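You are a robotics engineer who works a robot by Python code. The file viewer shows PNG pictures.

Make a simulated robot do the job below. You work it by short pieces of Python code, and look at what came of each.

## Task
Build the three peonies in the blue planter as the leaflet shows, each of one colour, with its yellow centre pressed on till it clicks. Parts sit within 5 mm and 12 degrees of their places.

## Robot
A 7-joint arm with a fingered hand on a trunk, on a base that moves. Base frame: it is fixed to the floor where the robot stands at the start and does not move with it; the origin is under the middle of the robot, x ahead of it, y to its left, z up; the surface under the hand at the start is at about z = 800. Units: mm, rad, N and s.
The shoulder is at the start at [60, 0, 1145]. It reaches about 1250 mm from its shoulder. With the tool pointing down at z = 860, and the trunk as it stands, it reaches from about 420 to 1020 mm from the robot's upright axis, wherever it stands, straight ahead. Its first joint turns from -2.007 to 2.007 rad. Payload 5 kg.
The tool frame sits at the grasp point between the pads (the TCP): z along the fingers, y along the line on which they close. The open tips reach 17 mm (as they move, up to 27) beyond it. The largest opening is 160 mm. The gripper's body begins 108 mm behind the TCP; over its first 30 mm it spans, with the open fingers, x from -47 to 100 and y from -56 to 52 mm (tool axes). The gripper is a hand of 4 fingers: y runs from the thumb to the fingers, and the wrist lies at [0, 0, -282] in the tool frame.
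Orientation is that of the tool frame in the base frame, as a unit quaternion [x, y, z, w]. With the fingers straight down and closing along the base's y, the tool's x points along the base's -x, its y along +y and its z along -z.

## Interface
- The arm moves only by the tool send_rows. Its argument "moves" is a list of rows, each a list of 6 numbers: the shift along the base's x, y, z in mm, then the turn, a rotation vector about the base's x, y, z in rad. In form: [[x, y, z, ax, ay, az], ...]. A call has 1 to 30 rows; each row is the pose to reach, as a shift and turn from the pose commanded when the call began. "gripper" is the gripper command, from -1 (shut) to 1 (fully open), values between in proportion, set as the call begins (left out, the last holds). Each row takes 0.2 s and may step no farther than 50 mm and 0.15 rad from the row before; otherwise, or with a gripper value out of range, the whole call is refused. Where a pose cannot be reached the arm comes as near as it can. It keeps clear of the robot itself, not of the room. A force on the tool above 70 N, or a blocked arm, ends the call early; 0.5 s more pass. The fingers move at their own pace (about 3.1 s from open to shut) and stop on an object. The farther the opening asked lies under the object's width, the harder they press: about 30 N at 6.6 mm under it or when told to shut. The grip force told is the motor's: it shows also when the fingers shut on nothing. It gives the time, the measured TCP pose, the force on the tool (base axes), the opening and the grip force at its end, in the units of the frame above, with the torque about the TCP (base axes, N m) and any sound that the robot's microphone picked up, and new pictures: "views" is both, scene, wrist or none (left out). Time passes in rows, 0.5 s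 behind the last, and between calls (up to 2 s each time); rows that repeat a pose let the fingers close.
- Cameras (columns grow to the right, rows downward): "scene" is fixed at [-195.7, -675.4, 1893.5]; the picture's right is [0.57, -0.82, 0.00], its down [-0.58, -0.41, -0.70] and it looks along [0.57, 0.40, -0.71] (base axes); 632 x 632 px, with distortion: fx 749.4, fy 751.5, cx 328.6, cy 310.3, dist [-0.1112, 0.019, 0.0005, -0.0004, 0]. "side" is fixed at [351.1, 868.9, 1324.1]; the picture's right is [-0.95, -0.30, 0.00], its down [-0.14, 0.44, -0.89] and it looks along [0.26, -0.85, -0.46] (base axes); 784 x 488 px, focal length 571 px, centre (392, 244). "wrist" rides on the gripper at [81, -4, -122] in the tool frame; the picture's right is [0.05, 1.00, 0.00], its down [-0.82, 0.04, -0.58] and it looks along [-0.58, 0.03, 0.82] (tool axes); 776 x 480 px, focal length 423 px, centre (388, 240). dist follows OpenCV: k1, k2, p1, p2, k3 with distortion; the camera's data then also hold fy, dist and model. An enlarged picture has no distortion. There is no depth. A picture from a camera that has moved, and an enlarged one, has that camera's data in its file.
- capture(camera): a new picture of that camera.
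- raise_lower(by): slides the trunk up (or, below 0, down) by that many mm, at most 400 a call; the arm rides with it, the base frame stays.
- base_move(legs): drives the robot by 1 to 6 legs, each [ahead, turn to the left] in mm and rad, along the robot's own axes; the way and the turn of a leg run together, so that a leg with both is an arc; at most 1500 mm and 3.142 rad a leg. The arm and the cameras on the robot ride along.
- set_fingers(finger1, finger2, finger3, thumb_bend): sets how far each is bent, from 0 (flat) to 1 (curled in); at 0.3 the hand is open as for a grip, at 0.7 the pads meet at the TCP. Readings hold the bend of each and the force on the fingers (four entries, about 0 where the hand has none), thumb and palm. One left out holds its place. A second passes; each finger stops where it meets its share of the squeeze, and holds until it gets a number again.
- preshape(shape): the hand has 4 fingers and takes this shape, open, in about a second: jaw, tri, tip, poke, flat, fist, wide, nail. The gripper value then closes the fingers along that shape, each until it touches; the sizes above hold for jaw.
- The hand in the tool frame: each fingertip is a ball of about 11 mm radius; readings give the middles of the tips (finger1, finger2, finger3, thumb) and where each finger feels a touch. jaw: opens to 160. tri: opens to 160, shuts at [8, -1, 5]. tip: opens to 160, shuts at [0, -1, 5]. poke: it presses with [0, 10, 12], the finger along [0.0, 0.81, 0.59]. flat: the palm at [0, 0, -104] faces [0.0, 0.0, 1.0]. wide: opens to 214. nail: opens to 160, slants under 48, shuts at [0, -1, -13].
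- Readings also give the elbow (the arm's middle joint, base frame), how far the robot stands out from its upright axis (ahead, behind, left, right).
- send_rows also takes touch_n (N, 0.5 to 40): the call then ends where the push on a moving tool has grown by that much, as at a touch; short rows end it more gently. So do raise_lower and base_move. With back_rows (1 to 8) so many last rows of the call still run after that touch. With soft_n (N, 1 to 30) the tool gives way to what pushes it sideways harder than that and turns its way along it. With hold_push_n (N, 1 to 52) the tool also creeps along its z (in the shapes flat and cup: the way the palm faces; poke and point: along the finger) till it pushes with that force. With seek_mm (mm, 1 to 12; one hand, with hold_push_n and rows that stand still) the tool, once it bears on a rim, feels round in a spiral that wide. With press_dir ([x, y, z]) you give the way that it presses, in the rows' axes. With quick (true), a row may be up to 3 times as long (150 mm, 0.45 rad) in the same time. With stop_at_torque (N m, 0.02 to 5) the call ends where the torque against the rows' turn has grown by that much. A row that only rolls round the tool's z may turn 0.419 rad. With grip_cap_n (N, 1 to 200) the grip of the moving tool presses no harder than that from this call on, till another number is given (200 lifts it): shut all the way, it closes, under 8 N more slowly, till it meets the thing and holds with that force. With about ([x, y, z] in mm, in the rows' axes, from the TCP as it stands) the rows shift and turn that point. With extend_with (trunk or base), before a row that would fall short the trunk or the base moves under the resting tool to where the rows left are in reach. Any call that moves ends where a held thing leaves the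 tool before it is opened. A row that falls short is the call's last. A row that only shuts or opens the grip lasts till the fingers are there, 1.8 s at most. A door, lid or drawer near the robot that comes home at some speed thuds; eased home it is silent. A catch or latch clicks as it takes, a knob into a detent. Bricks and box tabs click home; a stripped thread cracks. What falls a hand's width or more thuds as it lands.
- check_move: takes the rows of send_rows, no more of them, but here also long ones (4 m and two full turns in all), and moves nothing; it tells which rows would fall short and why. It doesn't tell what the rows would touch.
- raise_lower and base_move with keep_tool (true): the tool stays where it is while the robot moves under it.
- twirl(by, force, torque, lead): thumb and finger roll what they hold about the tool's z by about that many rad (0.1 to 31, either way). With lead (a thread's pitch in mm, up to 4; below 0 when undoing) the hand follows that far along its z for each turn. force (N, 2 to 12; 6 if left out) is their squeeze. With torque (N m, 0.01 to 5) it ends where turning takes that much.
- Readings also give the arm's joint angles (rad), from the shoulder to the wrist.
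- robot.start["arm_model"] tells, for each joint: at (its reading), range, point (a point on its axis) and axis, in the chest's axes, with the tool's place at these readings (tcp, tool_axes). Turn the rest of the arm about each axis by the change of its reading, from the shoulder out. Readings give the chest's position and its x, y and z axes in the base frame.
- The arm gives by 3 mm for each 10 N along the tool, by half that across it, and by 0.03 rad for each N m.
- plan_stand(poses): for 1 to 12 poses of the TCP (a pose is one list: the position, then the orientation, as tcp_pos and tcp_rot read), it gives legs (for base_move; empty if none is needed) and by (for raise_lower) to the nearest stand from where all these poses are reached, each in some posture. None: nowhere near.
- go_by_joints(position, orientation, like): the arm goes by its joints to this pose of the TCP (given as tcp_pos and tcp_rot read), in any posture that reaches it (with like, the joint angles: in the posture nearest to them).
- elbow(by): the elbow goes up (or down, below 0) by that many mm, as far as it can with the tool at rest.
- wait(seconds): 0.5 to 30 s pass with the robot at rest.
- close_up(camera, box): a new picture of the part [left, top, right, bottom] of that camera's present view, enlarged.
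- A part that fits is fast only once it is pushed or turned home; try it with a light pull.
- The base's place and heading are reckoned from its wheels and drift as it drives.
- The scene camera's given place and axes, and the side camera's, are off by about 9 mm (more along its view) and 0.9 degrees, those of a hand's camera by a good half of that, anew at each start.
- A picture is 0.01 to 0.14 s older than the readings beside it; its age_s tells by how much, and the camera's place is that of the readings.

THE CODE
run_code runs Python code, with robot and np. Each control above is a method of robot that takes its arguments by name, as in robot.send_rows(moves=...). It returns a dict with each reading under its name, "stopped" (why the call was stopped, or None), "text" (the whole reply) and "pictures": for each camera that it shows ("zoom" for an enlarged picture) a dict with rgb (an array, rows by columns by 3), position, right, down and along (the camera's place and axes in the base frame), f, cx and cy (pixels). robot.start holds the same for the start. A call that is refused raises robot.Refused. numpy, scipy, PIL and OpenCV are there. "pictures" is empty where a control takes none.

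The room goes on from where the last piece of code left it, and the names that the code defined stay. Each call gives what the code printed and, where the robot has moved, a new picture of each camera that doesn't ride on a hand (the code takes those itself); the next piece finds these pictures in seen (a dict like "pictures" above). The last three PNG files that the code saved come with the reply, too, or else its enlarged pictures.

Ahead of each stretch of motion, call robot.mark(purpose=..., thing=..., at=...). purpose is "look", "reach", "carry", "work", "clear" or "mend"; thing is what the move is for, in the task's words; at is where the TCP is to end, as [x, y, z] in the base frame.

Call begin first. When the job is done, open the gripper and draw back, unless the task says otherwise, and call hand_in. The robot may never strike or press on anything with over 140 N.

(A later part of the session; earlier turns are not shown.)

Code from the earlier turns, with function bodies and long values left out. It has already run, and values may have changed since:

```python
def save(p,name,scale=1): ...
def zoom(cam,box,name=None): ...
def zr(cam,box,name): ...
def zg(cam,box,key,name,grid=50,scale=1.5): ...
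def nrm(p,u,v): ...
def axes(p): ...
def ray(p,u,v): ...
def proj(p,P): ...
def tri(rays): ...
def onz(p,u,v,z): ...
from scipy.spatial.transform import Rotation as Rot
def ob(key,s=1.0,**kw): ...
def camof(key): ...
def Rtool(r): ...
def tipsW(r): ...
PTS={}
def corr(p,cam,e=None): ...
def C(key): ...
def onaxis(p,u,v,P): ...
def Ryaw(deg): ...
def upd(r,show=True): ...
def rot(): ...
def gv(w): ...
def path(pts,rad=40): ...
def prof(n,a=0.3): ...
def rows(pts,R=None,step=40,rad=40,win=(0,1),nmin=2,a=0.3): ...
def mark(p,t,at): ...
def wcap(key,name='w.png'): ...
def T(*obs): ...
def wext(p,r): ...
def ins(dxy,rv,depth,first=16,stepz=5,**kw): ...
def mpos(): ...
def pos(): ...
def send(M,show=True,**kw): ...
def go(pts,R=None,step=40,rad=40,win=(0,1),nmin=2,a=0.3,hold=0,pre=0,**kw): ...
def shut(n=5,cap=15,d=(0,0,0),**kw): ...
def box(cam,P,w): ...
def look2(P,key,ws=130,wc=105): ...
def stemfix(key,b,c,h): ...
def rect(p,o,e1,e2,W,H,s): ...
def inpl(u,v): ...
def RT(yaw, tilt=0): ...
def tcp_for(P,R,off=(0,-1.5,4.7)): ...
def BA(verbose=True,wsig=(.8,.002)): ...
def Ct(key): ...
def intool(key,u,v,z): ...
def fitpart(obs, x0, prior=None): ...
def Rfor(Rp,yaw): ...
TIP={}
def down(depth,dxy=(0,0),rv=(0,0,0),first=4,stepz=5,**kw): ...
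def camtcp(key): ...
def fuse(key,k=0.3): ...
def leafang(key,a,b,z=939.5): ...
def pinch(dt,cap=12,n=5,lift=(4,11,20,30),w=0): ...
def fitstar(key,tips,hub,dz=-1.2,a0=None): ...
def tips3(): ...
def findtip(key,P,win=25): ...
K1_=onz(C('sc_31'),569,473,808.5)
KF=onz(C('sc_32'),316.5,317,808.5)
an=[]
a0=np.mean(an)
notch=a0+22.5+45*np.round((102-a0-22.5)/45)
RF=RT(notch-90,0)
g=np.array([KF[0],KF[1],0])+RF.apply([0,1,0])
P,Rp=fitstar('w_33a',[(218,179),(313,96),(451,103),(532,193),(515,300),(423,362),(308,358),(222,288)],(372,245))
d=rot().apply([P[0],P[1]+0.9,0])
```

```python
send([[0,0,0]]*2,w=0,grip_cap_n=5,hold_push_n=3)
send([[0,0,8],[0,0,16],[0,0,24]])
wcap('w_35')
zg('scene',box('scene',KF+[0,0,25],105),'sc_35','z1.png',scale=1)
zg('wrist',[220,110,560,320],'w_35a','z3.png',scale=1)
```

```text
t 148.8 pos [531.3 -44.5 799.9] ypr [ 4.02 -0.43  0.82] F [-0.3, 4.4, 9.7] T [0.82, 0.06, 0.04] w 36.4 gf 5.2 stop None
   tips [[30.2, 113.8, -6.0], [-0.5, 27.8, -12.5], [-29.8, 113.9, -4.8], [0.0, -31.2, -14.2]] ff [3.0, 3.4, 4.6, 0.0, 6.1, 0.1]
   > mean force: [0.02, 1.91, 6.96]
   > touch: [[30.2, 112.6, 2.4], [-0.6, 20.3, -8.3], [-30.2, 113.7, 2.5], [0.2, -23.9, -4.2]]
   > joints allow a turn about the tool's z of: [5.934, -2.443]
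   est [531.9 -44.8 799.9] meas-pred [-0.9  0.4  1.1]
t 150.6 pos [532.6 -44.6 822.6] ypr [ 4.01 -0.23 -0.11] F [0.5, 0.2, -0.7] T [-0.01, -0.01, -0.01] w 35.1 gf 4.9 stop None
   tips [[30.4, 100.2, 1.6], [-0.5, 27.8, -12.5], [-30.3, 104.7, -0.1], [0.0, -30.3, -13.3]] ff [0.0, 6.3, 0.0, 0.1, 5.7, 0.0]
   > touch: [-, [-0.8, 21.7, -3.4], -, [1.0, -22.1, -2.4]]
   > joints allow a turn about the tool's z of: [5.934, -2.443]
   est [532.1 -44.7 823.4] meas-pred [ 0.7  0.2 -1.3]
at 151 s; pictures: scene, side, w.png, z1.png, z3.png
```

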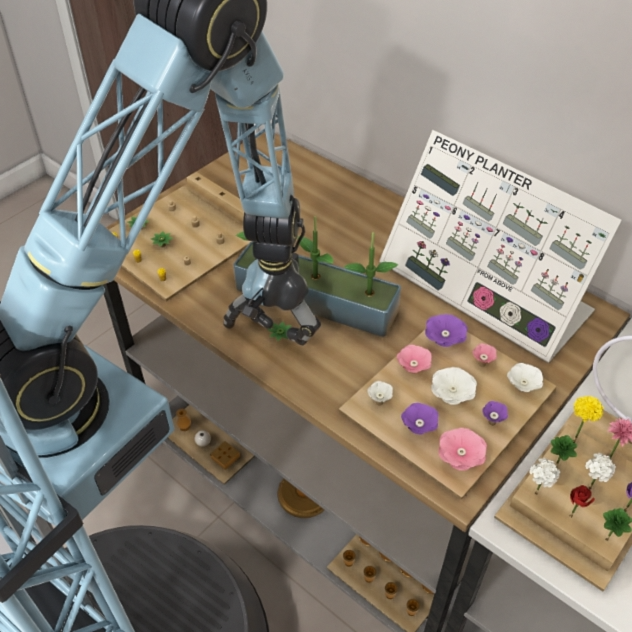

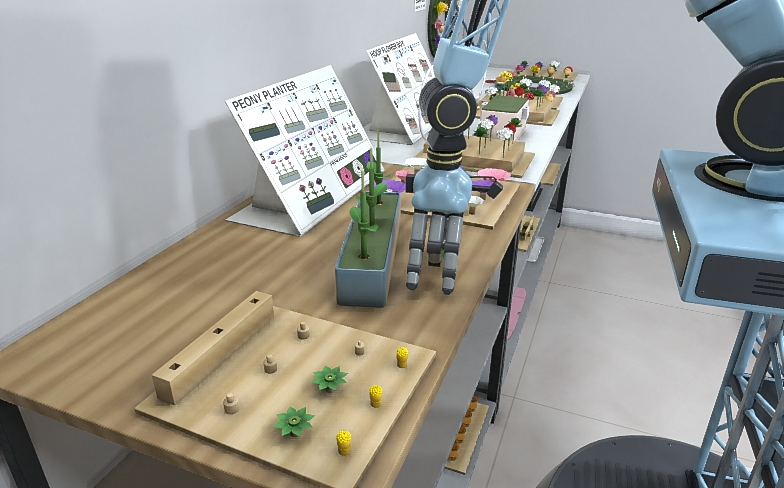

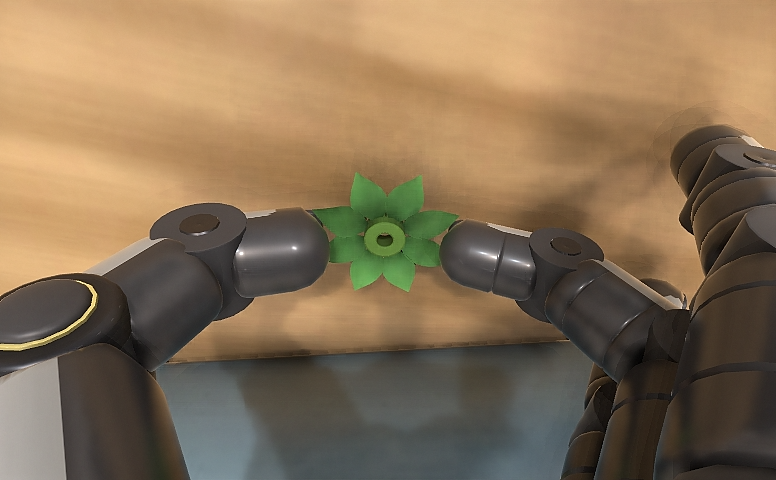

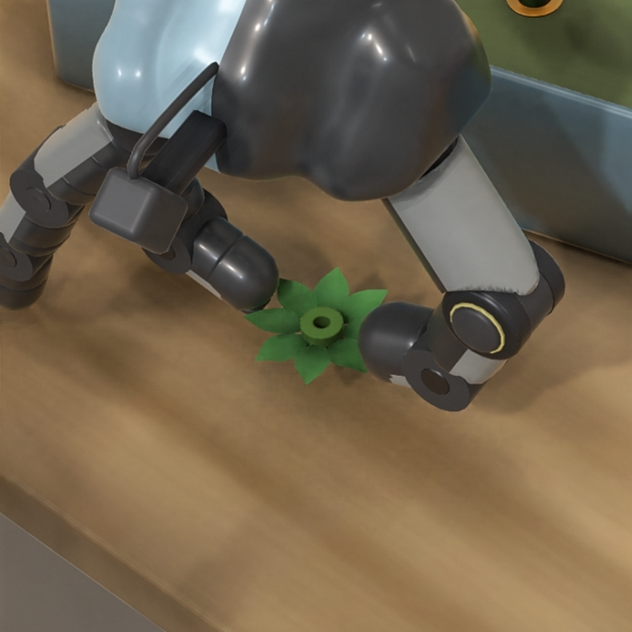

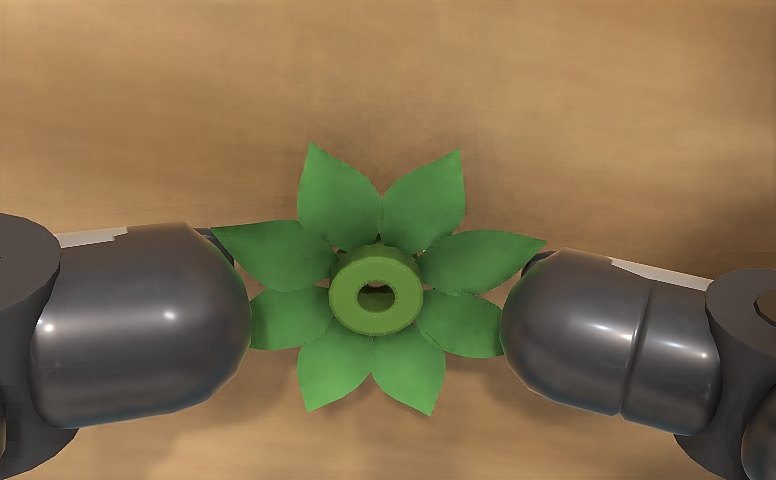

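```python
P,Rp=fitstar('w_35a',[(210,227),(311,142),(460,149),(547,240),(431,416),(307,412)],(376,296))
def level(Rp,yaw):
    # tool rotation near the given yaw that makes the part's axis vertical
    R0=Ryaw(yaw); a=(R0*Rp).apply([0,0,1]); v=np.cross(a,[0,0,1]); return Rot.from_rotvec(v)*R0
Rg=level(Rp,-100.6)
TIP[3]=T(('si_29',395,259),('sc_29',312.5,334))[0]; print(TIP[3])
g=np.array([TIP[3][0],TIP[3][1],TIP[3][2]+8+6.5])-Rg.apply(P); print(g)
p=pos(); mark('carry','sepal',[g[0],g[1],985])
go([[p[0]-5,p[1],g[2]+26],[g[0],g[1],g[2]+26],g],R=Rg,step=36,rad=45,win=(0.42,0.96),a=0.2)
wcap('w_36',None)
look2(TIP[3]+[0,0,5],'36')
zg('wrist',[220,110,560,320],'w_36a','z3.png',scale=1)
```

```text
P [-0.9 -0.3 -5.6] axis [ 0.003  0.009 -1.   ] x [1.    0.002 0.003] world axis [-0.008  0.011  1.   ] [ 0.1  0.5  0.1 -0.4 -0.4 -0.8  0.2  0.7 -0.7 -0.3  0.4 -0.2  0.3  0.5] [0.37  0.087 0.568 0.013 0.007 0.016]
[ 683.6 -150.6 1022.3]
[ 684.09197036 -149.71747237 1031.23922422]
t 157.7 pos [ 685.1 -150.1 1029.7] ypr [-100.39   -0.65   -0.06] F [-0.5, -0.4, 0.8] T [0.01, -0.02, -0.01] w 35.1 gf 4.7 stop None
   tips [[30.4, 100.2, 1.6], [-0.5, 27.8, -12.5], [-30.3, 104.7, -0.1], [0.0, -30.3, -13.3]] ff [0.0, 7.6, 0.0, 0.0, 6.5, 0.0]
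   > touch: [-, [0.0, 22.9, -2.9], -, [-0.9, -22.0, -2.9]]
   > joints allow a turn about the tool's z of: [4.014, -3.84]
   est [ 684.7 -149.9 1030.3] meas-pred [ 1.  -0.4 -1.5]
at 158 s; pictures: scene, side, z1.png, z2.png, z3.png
```

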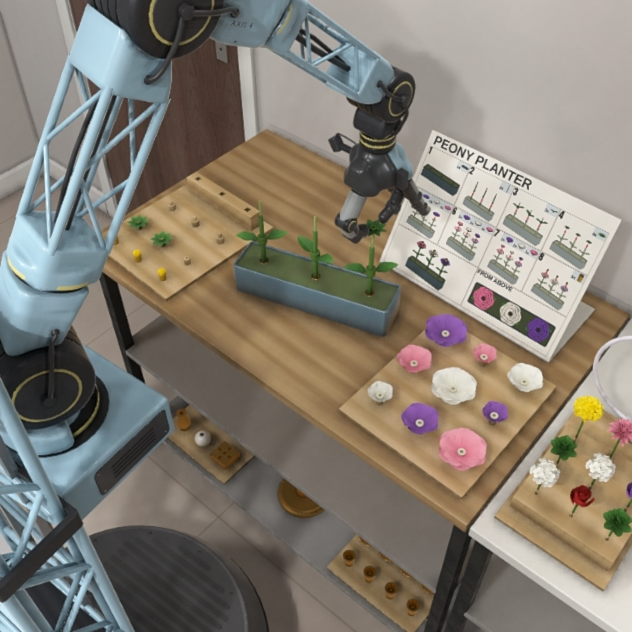

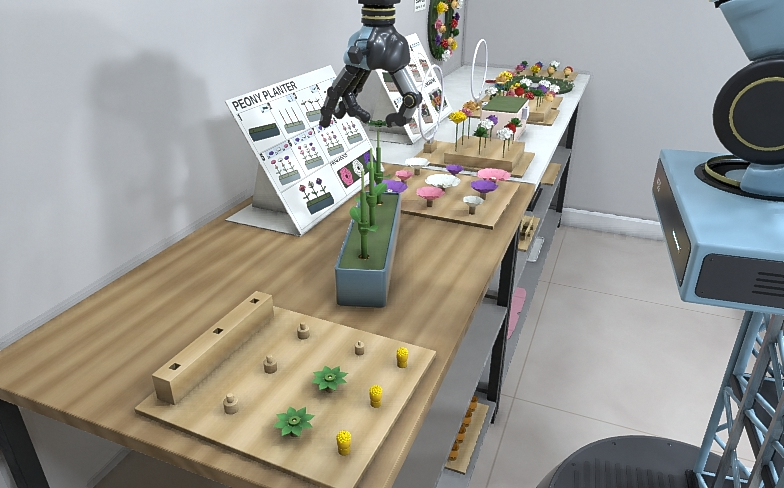

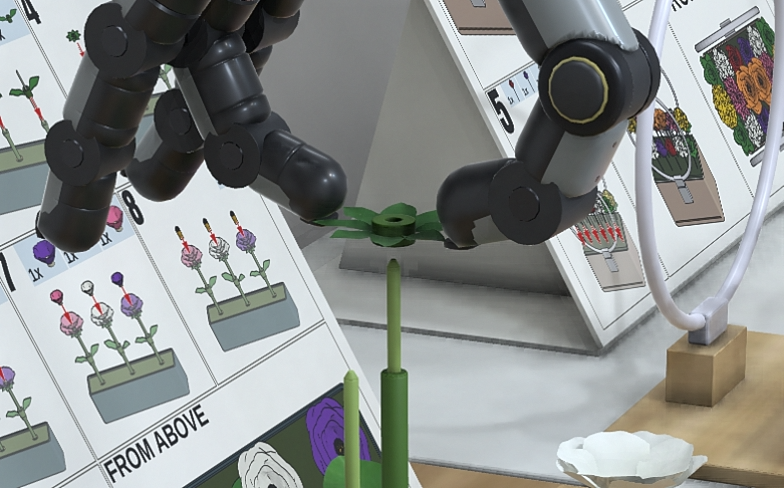

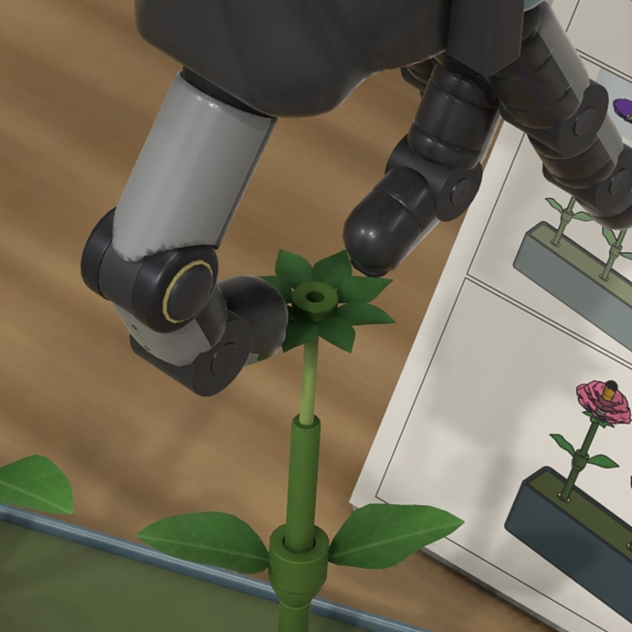

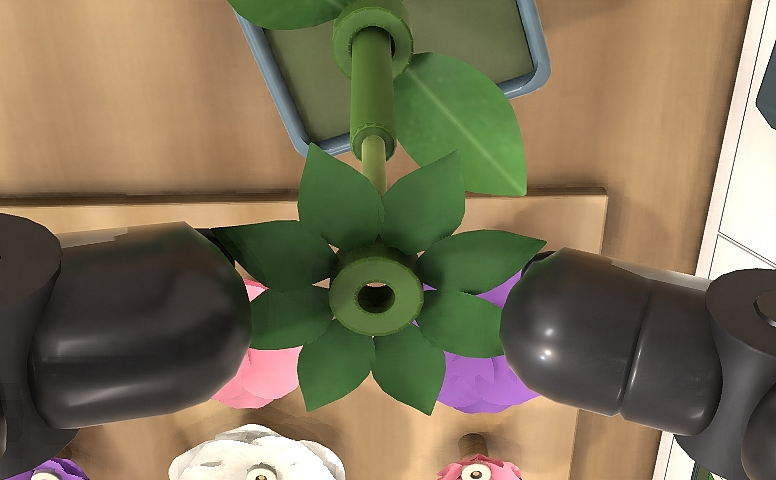

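```python
hub=T(('si_36',394.5,217.5),('sc_36',315,297)); tip=T(('si_36',393,259),('sc_36',311.2,334)); print(hub,tip)
dxy=(tip[0]-hub[0])[:2]; print(dxy); assert np.abs(dxy).max()<3
down(hub[0][2]-991+4,dxy=dxy,first=3,stepz=4,touch_n=2.5)
wcap('w_37',None)
look2(TIP[3]+[0,0,-20],'37')
```

```text
(array([ 683.5, -151. , 1035.2]), array([0.29, 0.29])) (array([ 683.6, -150.7, 1021.4]), array([0.94, 0.94]))
[0.1 0.3]
t 160.7 pos [ 683.7 -150.   986.4] ypr [-100.39   -0.65   -0.06] F [-0.2, -0.2, 0.8] T [0.0, -0.01, 0.04] w 34.8 gf 4.9 stop stopped in row 13: the force on the tool changed by as much as was asked; the commanded pose now lies on the row's line, as far along as the tool got
   tips [[30.4, 100.2, 1.6], [-0.5, 27.8, -12.5], [-30.3, 104.7, -0.1], [0.0, -30.3, -13.3]] ff [0.0, 9.0, 0.1, 0.0, 8.6, 0.0]
   > touch: [-, [-0.6, 21.8, -2.5], -, [0.2, -22.5, -3.7]]
   > joints allow a turn about the tool's z of: [4.014, -3.84]
   > stopped in row 13: the force on the tool changed by as much as was asked; the commanded pose now lies on the row's line, as far along as the tool got
   est [ 684.4 -149.8  986.4] meas-pred [-1.1 -0.4  4.3]
went [ -0.3   0.2 -43.9]
at 161 s; pictures: scene, side, z1.png, z2.png
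```

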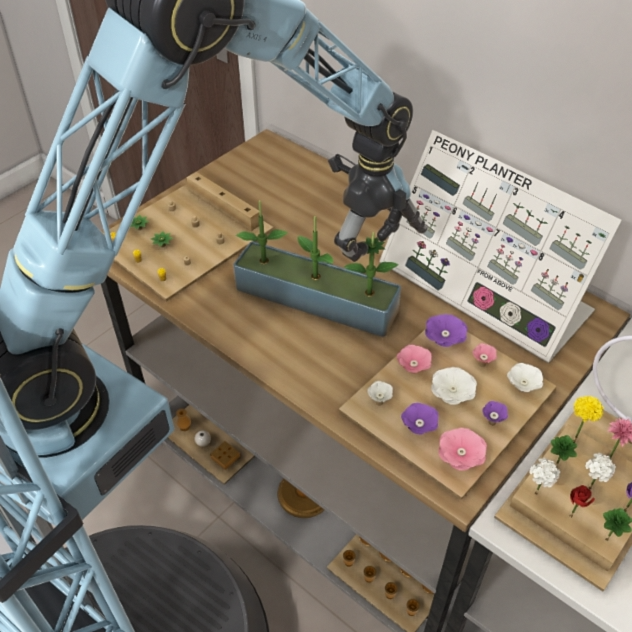

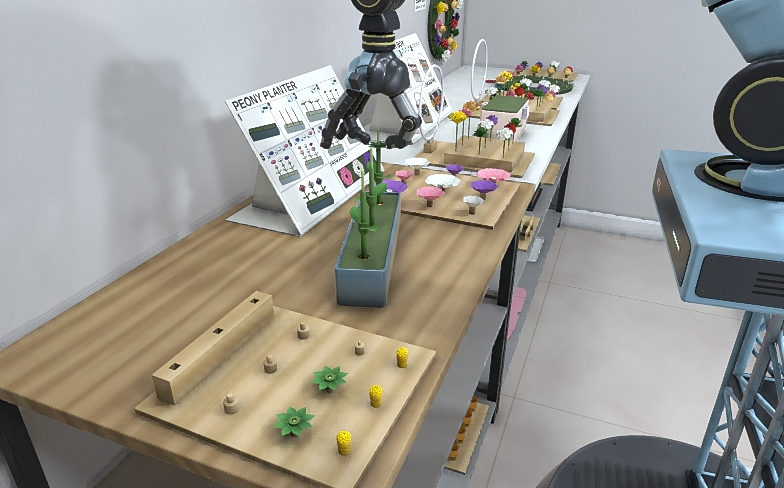

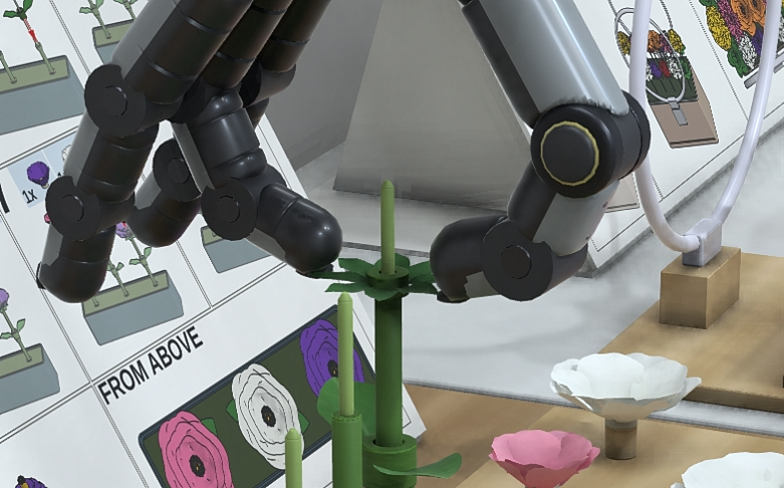

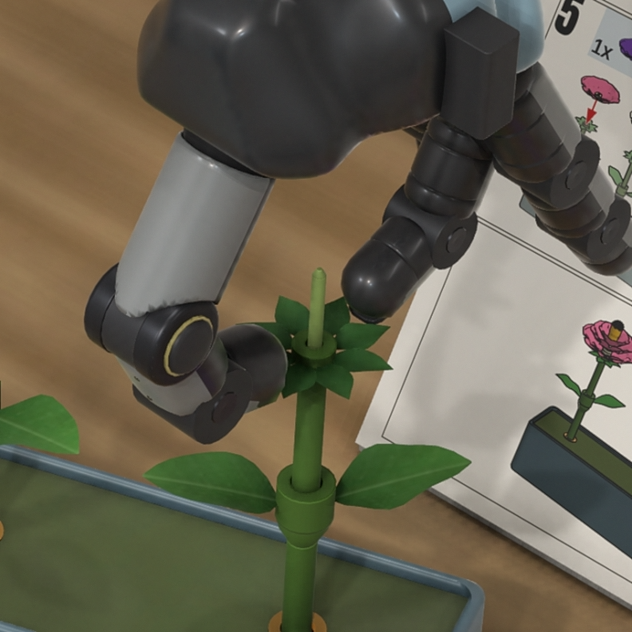

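```python
p=pos()
mark('clear','sepal',[p[0],p[1],1045])
go([[p[0],p[1],1048]],R=RT(-100.6,0),pre=1,w=47,step=28)
K=PTS['K1']; RK=RT(-70,0)
g=np.array([K[0],K[1],830.2-7.2])+RK.apply([0,0.9,0])
mark('reach','sepal',g)
go([[g[0],g[1]-20,1050],[g[0],g[1],930],g+[0,0,18]],R=RK,step=40,rad=70,win=(0,0.7))
wcap('w_38',None); fuse('w_38')
look2(K+[-20,0,0],'38',ws=170)
zg('wrist',[220,90,560,300],'w_38a','z3.png',scale=1)
print(proj(C('w_38a'),K))
```

```text
t 163.0 pos [ 683.7 -148.7 1047.7] ypr [-100.96    0.     -0.  ] F [0.6, -0.3, -0.4] T [0.01, 0.05, -0.01] w 47.7 gf 0.0 stop None
   tips [[29.4, 124.1, -13.7], [-0.3, 34.1, -12.6], [-29.8, 120.3, -11.5], [1.0, -36.2, -14.1]] ff [0.0, 0.1, 0.1, 0.1, 0.1, 0.0]
   > joints allow a turn about the tool's z of: [3.84, -3.84]
   est [ 684.2 -149.4 1047.9] meas-pred [-0.7  1.1 -0.3]
t 168.6 pos [607.  415.8 841. ] ypr [-69.64   0.06   0.32] F [0.7, 0.7, -1.2] T [-0.01, -0.02, 0.01] w 47.9 gf 0.1 stop None
   tips [[29.4, 124.1, -13.7], [-0.3, 34.1, -12.6], [-29.8, 123.2, -14.6], [1.0, -36.2, -14.1]] ff [0.1, 0.1, 0.1, 0.0, 0.1, 0.0]
   > joints allow a turn about the tool's z of: [3.491, -4.189]
   est [607.3 415.6 841. ] meas-pred [-0.9  0.5  0. ]
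   fused [607.7 415.5 841.1] cam [608.5 415.2 841.5]
[371.45375579 274.88193946]
at 169 s; pictures: scene, side, z1.png, z2.png, z3.png
```

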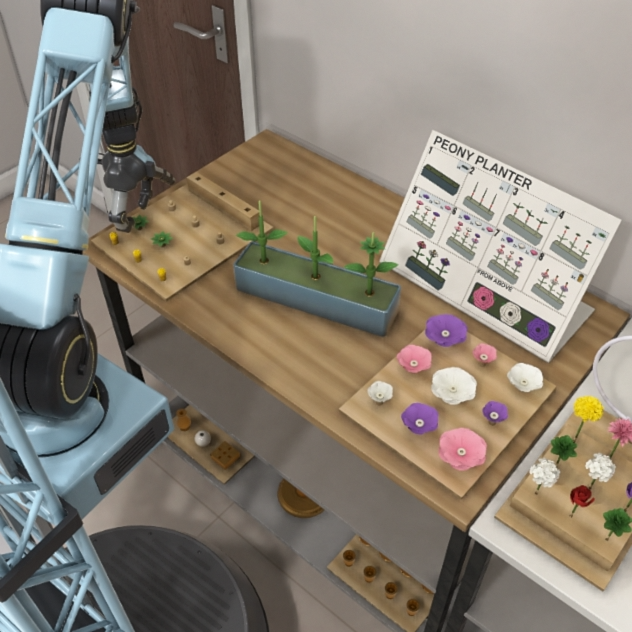

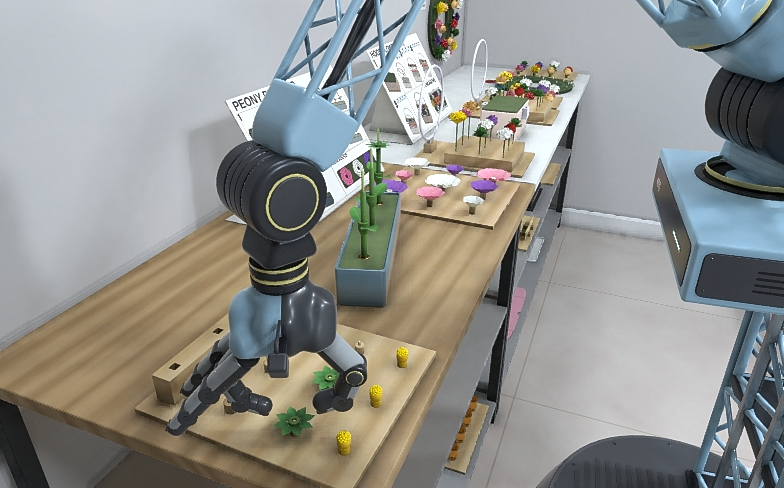

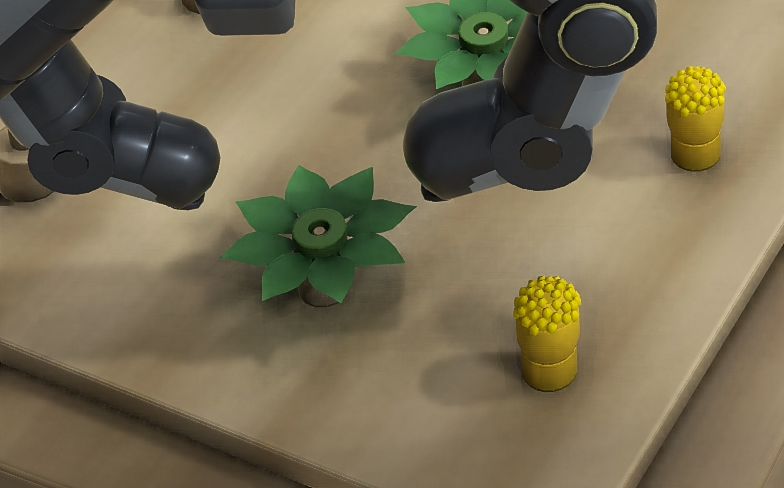

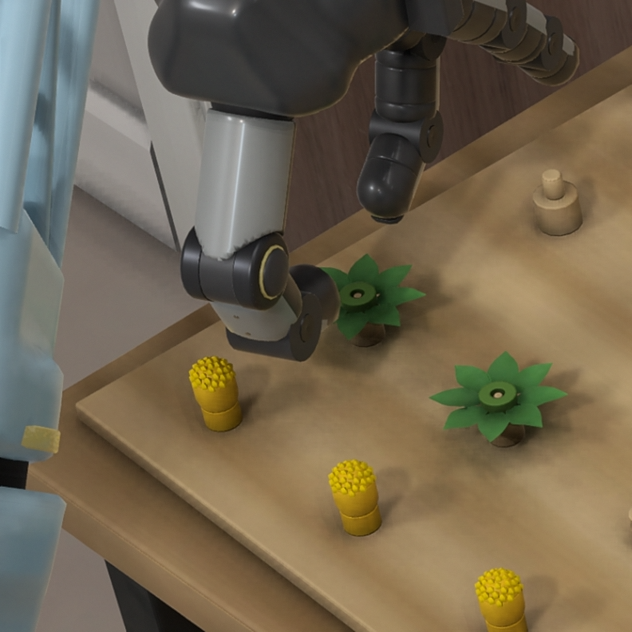

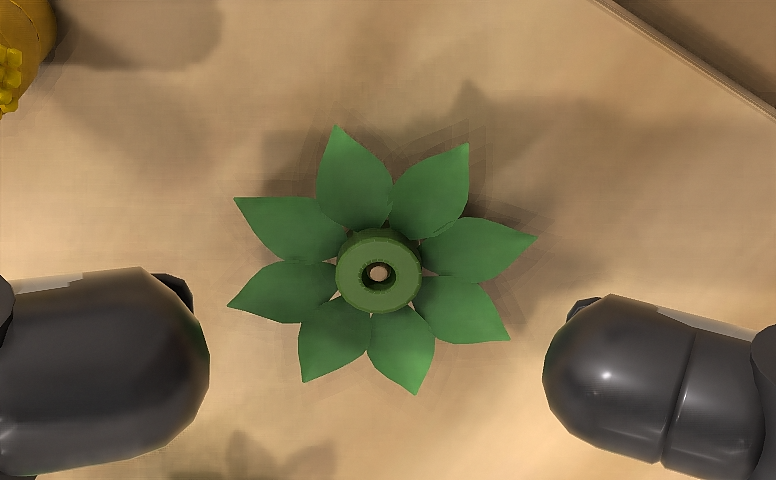

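```python
P,Rp=fitstar('w_38a',[(233,197),(335,124),(468,143),(538,237),(510,340),(415,395),(303,382),(226,306)],(378,276))
for n,(a,b) in {'C1':(('sc_a',85,270),('si_b',474,302)),'C2':(('sc_a',225,375),('si_c',453,391)),'C3':(('sc_a',373,484),('si_c',577,214))}.items():
    PTS[n]=T(a,b)[0]; print(n,PTS[n])
cap=onz(C('si_38'),541,153,856); print('cap in tool',rot().inv().apply(cap-pos()),'C1 in tool',rot().inv().apply(PTS['C1']-pos()))
print('K in tool',rot().inv().apply(K-pos()))
```

```text
P [ 0.3 -0.  11.1] axis [ 0.002 -0.003 -1.   ] x [0.996 0.093 0.002] world axis [-0.002 -0.004  1.   ] [ 0.1  0.3 -0.1  0.1 -0.1 -0.3 -0.   0.2  0.2 -0.2 -0.1  0.1 -0.3  0.1  0.1 -0.4  0.3  0. ] [0.338 0.086 0.596 0.011 0.007 0.018]
C1 [540.9 423.1 833.4]
C2 [529.7 339.2 833.3]
C3 [518.5 255.2 833.5]
cap in tool [  3.70510185 -58.88395182 -14.90276884] C1 in tool [ 30.31849512 -59.97419761   7.84467498]
K in tool [-0.26787872 -0.79983069 10.92564064]
at 169 s; pictures: none, as the robot has not moved
```

```python
d=rot().apply([0.1,0.5,0]); 
send([[d[0],d[1],-5],[d[0],d[1],-12],[d[0],d[1],-17],[d[0],d[1],-18.2]])
def nailgrip(cap=5,n=5,lift=(5,12,20,28)):
    d=np.array([0,0,0.0]); 
    M=[[0,0,-0.55],[0,0,0.55]]
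    M=[rot().apply([0,0,0])+[0,0,0.0]]
    return send([[0,0,0]]+[[0,0,z] for z in lift],w=0,grip_cap_n=cap)
nailgrip()
wcap('w_39',None)
look2(K+[0,0,28],'39',ws=150)
zg('wrist',[220,110,560,320],'w_39a','z3.png',scale=1)
```

```text
t 169.8 pos [607.2 415.6 823.1] ypr [-69.64   0.06   0.32] F [0.6, -0.2, 0.1] T [0.0, 0.01, 0.01] w 47.9 gf 0.0 stop None
   tips [[29.4, 124.1, -13.7], [-0.3, 34.1, -12.6], [-29.8, 123.2, -14.6], [1.0, -36.2, -14.1]] ff [0.0, 0.1, 0.1, 0.0, 0.1, 0.0]
   > joints allow a turn about the tool's z of: [3.491, -4.189]
   est [607.8 415.7 823. ] meas-pred [-0.9 -0.2  0.2]
t 171.9 pos [606.8 416.6 853. ] ypr [-69.64  -0.04   0.25] F [-0.2, 0.1, -0.6] T [0.0, -0.05, -0.05] w 34.3 gf 4.4 stop None
   tips [[30.1, 102.6, 0.5], [0.0, 27.3, -11.9], [-30.3, 102.9, 0.4], [0.0, -31.2, -13.7]] ff [0.1, 6.3, 0.1, 0.0, 5.7, 0.1]
   > touch: [-, [2.9, 21.2, -2.8], -, [-2.9, -23.1, -2.8]]
   > joints allow a turn about the tool's z of: [3.491, -4.189]
   est [607.4 416.  851.7] meas-pred [-1.   0.9  2. ]
at 172 s; pictures: scene, side, z1.png, z2.png, z3.png
```

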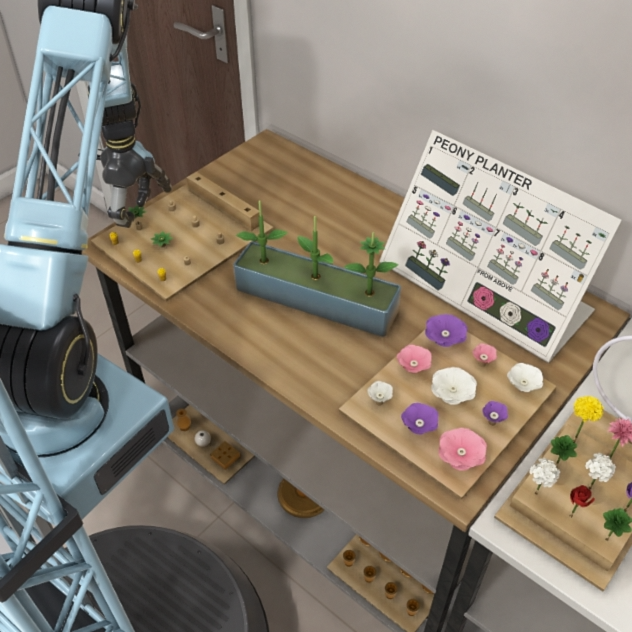

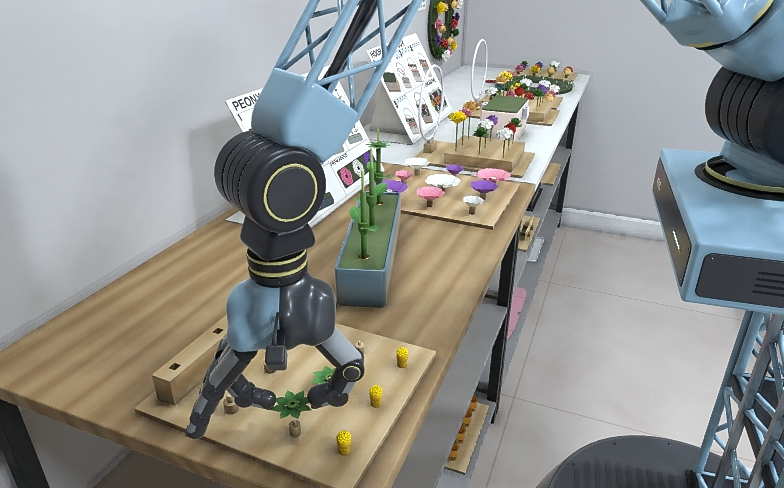

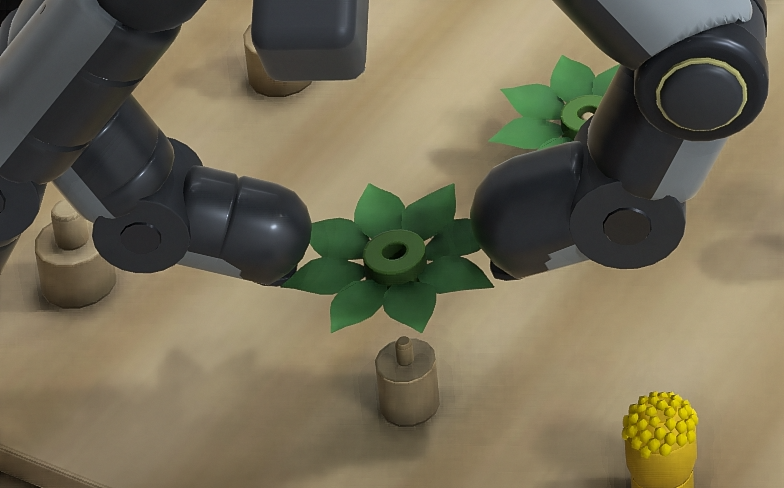

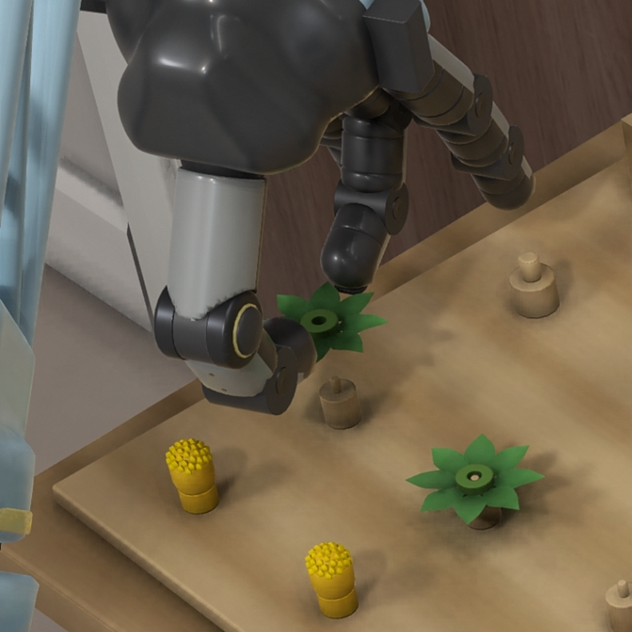

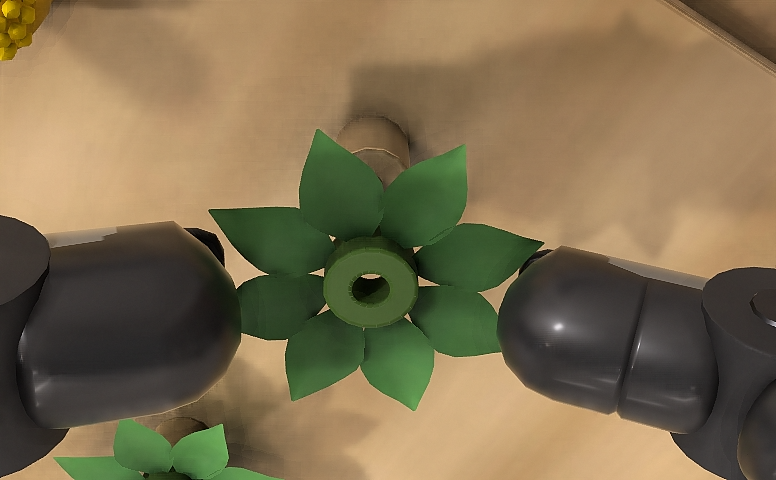

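```python
P,Rp=fitstar('w_39a',[(208,209),(317,128),(466,144),(545,242),(415,411),(292,401)],(370,288))
ang=np.degrees(np.arctan2(*Rp.apply([1,0,0])[1::-1]))
Rg=level(Rp,-100.6+ang)
TIP[2]=T(('si_36',350.5,370.5),('sc_30b',445.5/1.5,258/1.5))[0]; print(TIP[2])
g=np.array([TIP[2][0],TIP[2][1],TIP[2][2]+8+6.5])-Rg.apply(P); print(g)
p=pos(); mark('carry','sepal',[g[0],g[1],986])
go([[p[0],p[1]-30,g[2]+26],[g[0],g[1],g[2]+26],g],R=Rg,step=38,rad=80,win=(0.1,0.9))
wcap('w_40',None)
look2(TIP[2]+[0,0,5],'40')
zg('wrist',[220,110,560,320],'w_40a','z3.png',scale=1)
print(proj(C('si_40'),TIP[2]),proj(C('sc_40'),TIP[2]))
```

```text
P [ 0.5 -1.2 -5.6] axis [-0.001  0.011 -1.   ] x [ 0.998  0.07  -0.   ] world axis [ 0.01  -0.001  1.   ] [-0.1  0.1  0.1 -0.2 -0.4 -0.3  0.1  0.3 -0.3 -0.1 -0.  -0.2  0.6  0.3] [0.36  0.086 0.564 0.012 0.008 0.016]
[ 660.5  -38.  1022.3]
[ 661.65109663  -38.60863879 1031.25239639]
t 176.9 pos [ 661.8  -40.2 1031.7] ypr [-96.65  -0.47  -0.35] F [0.6, 0.7, -0.8] T [-0.01, 0.0, 0.0] w 34.1 gf 5.2 stop None
   tips [[29.8, 100.2, 2.1], [-0.3, 27.5, -10.8], [-30.4, 100.0, 2.0], [0.0, -31.2, -13.7]] ff [0.0, 7.5, 0.0, 0.0, 5.9, 0.0]
   > touch: [-, [2.6, 22.0, -2.1], -, [-2.4, -23.2, -3.4]]
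   > joints allow a turn about the tool's z of: [3.84, -4.014]
   est [ 661.7  -39.6 1031.5] meas-pred [ 0.1 -1.6  0.4]
[392.68740697 262.04828857] [318.7742216  331.77839836]
at 177 s; pictures: scene, side, z1.png, z2.png, z3.png
```

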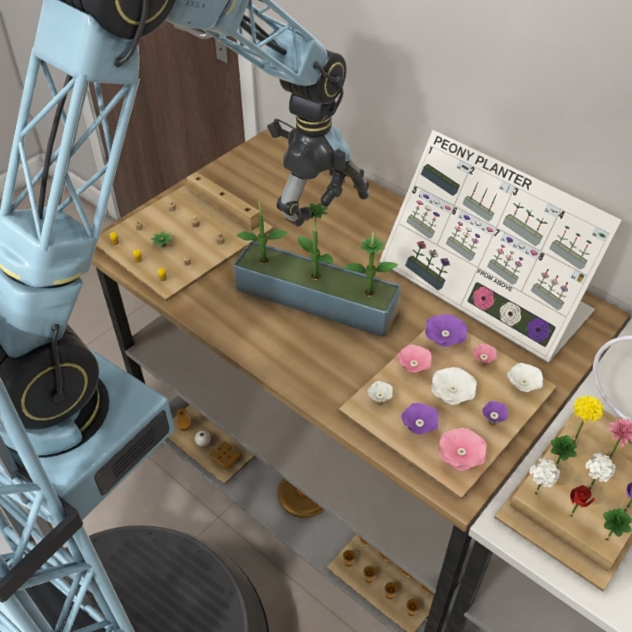

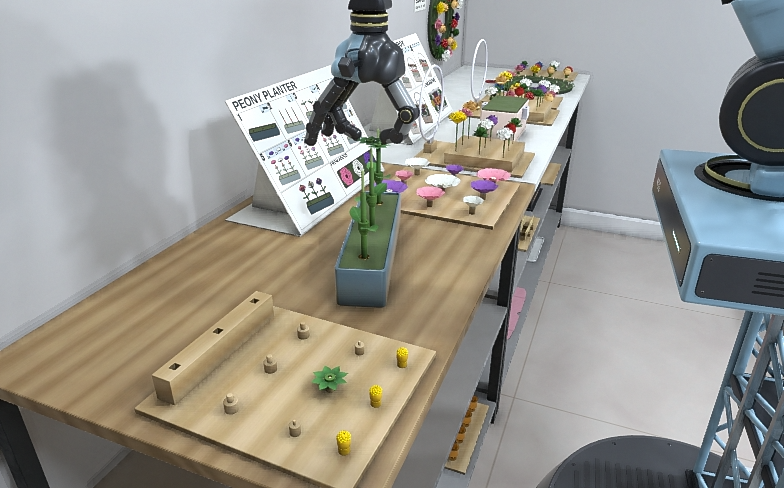

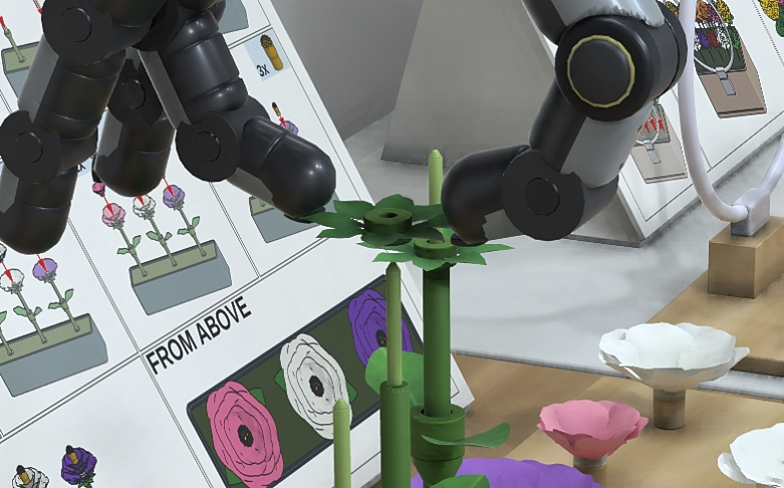

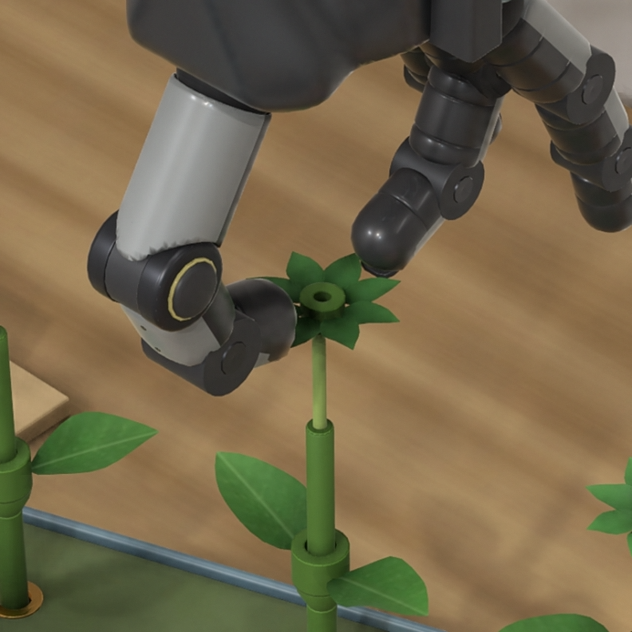

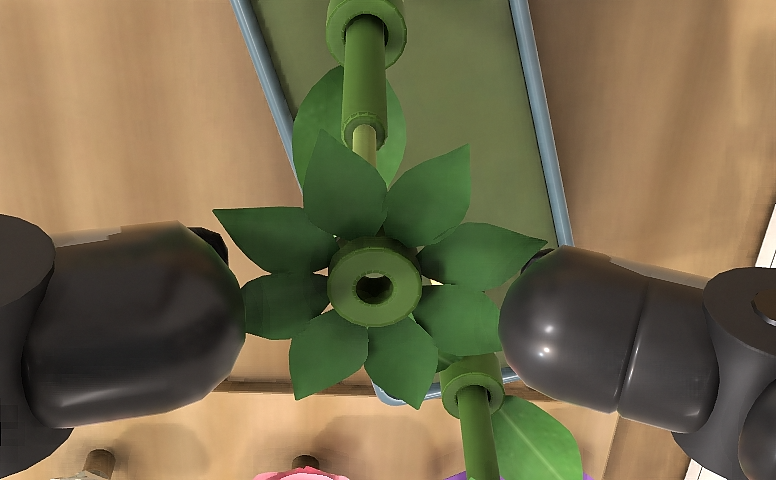

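```python
hub=T(('si_40',387.5,216),('sc_40',322,296.5)); print(hub)
dxy=(TIP[2]-hub[0])[:2]; print(dxy); assert np.abs(dxy).max()<3
down(hub[0][2]-991+4,dxy=dxy,first=3,stepz=4,touch_n=2.5)
look2(TIP[2]+[0,0,-20],'41')
```

```text
(array([ 661.9,  -38.4, 1035.6]), array([0.18, 0.18]))
[-1.4  0.4]
t 180.1 pos [660.3 -38.9 986.8] ypr [-96.65  -0.63  -0.36] F [-0.1, -0.2, -0.4] T [-0.02, 0.0, -0.03] w 34.2 gf 4.1 stop stopped in row 13: the force on the tool changed by as much as was asked; the commanded pose now lies on the row's line, as far along as the tool got
   tips [[29.8, 100.2, 2.1], [-0.1, 28.4, -11.4], [-30.4, 100.0, 2.0], [0.0, -31.2, -13.7]] ff [0.0, 8.6, 0.0, 0.1, 7.2, 0.0]
   > touch: [-, [1.5, 22.1, -3.7], -, [-3.2, -21.8, -3.4]]
   > joints allow a turn about the tool's z of: [3.84, -4.014]
   > stopped in row 13: the force on the tool changed by as much as was asked; the commanded pose now lies on the row's line, as far along as the tool got
   est [660.3 -39.1 986.8] meas-pred [-0.   0.3  3.9]
went [ -1.4   0.5 -44.7]
at 180 s; pictures: scene, side, z1.png, z2.png
```

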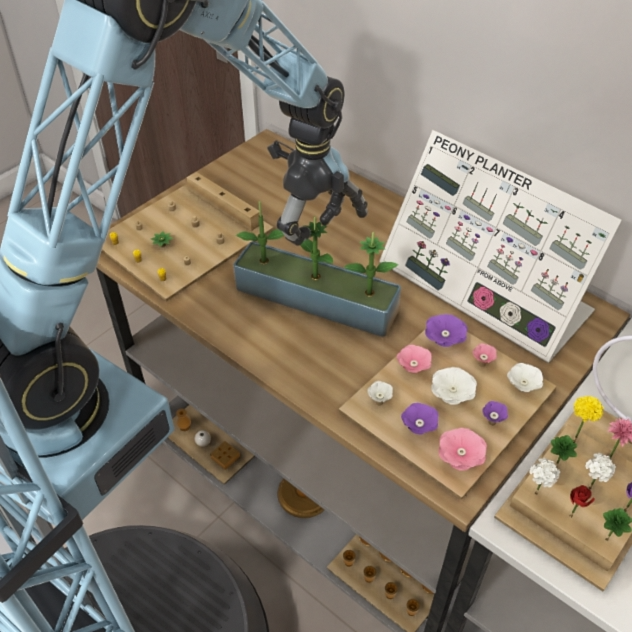

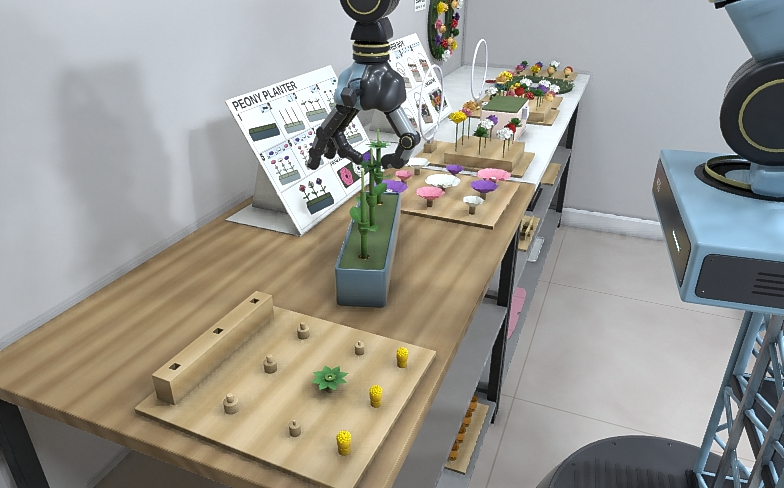

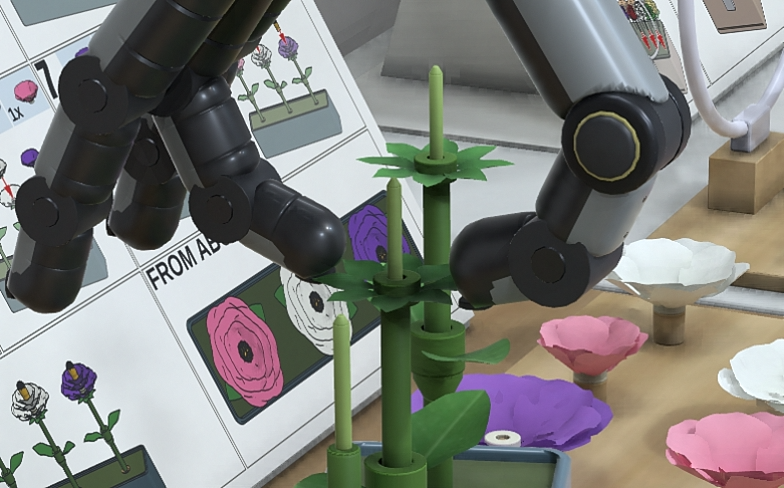

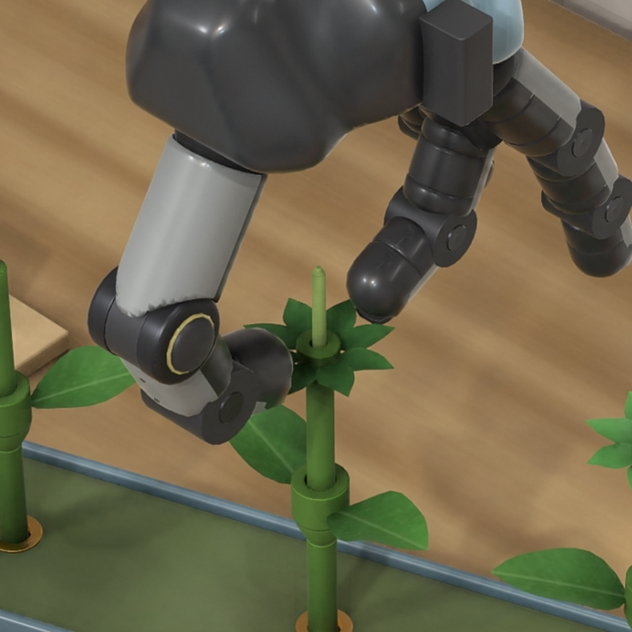

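```python
p=pos()
mark('clear','sepal',[p[0],p[1],1048])
go([[p[0],p[1],1048]],R=RT(-96.6,0),pre=1,w=47,step=28)
K=PTS['K2']; RK=RT(-29.9,0)
g=np.array([K[0],K[1],830.2-7.2])+RK.apply([0,0.7,0])
mark('reach','sepal',g)
go([[g[0],g[1]-20,1050],[g[0],g[1],930],g+[0,0,12]],R=RK,step=40,rad=70,win=(0,0.7))
wcap('w_42',None); fuse('w_42')
look2(TIP[1]+[0,0,-10],'42')
zg('wrist',[220,90,560,300],'w_42a','z3.png',scale=1)
print(proj(C('w_42a'),K))
```

```text
t 182.2 pos [ 659.3  -38.2 1048.4] ypr [-96.65   0.32   0.02] F [-1.2, 0.6, 0.2] T [0.01, 0.01, 0.02] w 48.7 gf 0.1 stop None
   tips [[29.9, 122.4, -13.5], [-0.3, 34.1, -11.3], [-30.1, 125.0, -15.1], [0.0, -35.4, -13.7]] ff [0.0, 0.0, 0.0, 0.0, 0.0, 0.1]
   > joints allow a turn about the tool's z of: [3.84, -4.014]
   est [ 660.   -38.8 1048.1] meas-pred [-1.   0.9  0.4]
t 186.5 pos [597.3 331.7 837.5] ypr [-30.02  -0.06   0.22] F [-0.8, 0.5, -0.4] T [0.0, 0.01, -0.02] w 48.7 gf 0.2 stop None
   tips [[30.4, 121.8, -12.8], [-0.3, 34.1, -11.3], [-30.1, 125.0, -15.1], [0.0, -35.4, -13.7]] ff [0.0, 0.0, 0.0, 0.1, 0.0, 0.0]
   > joints allow a turn about the tool's z of: [4.363, -3.491]
   est [596.8 331.7 836.5] meas-pred [1.2 0.1 2.5]
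   fused [596.9 331.7 836.4] cam [597.2 331.7 836. ]
[372.4050593  290.48573413]
at 186 s; pictures: scene, side, z1.png, z2.png, z3.png
```

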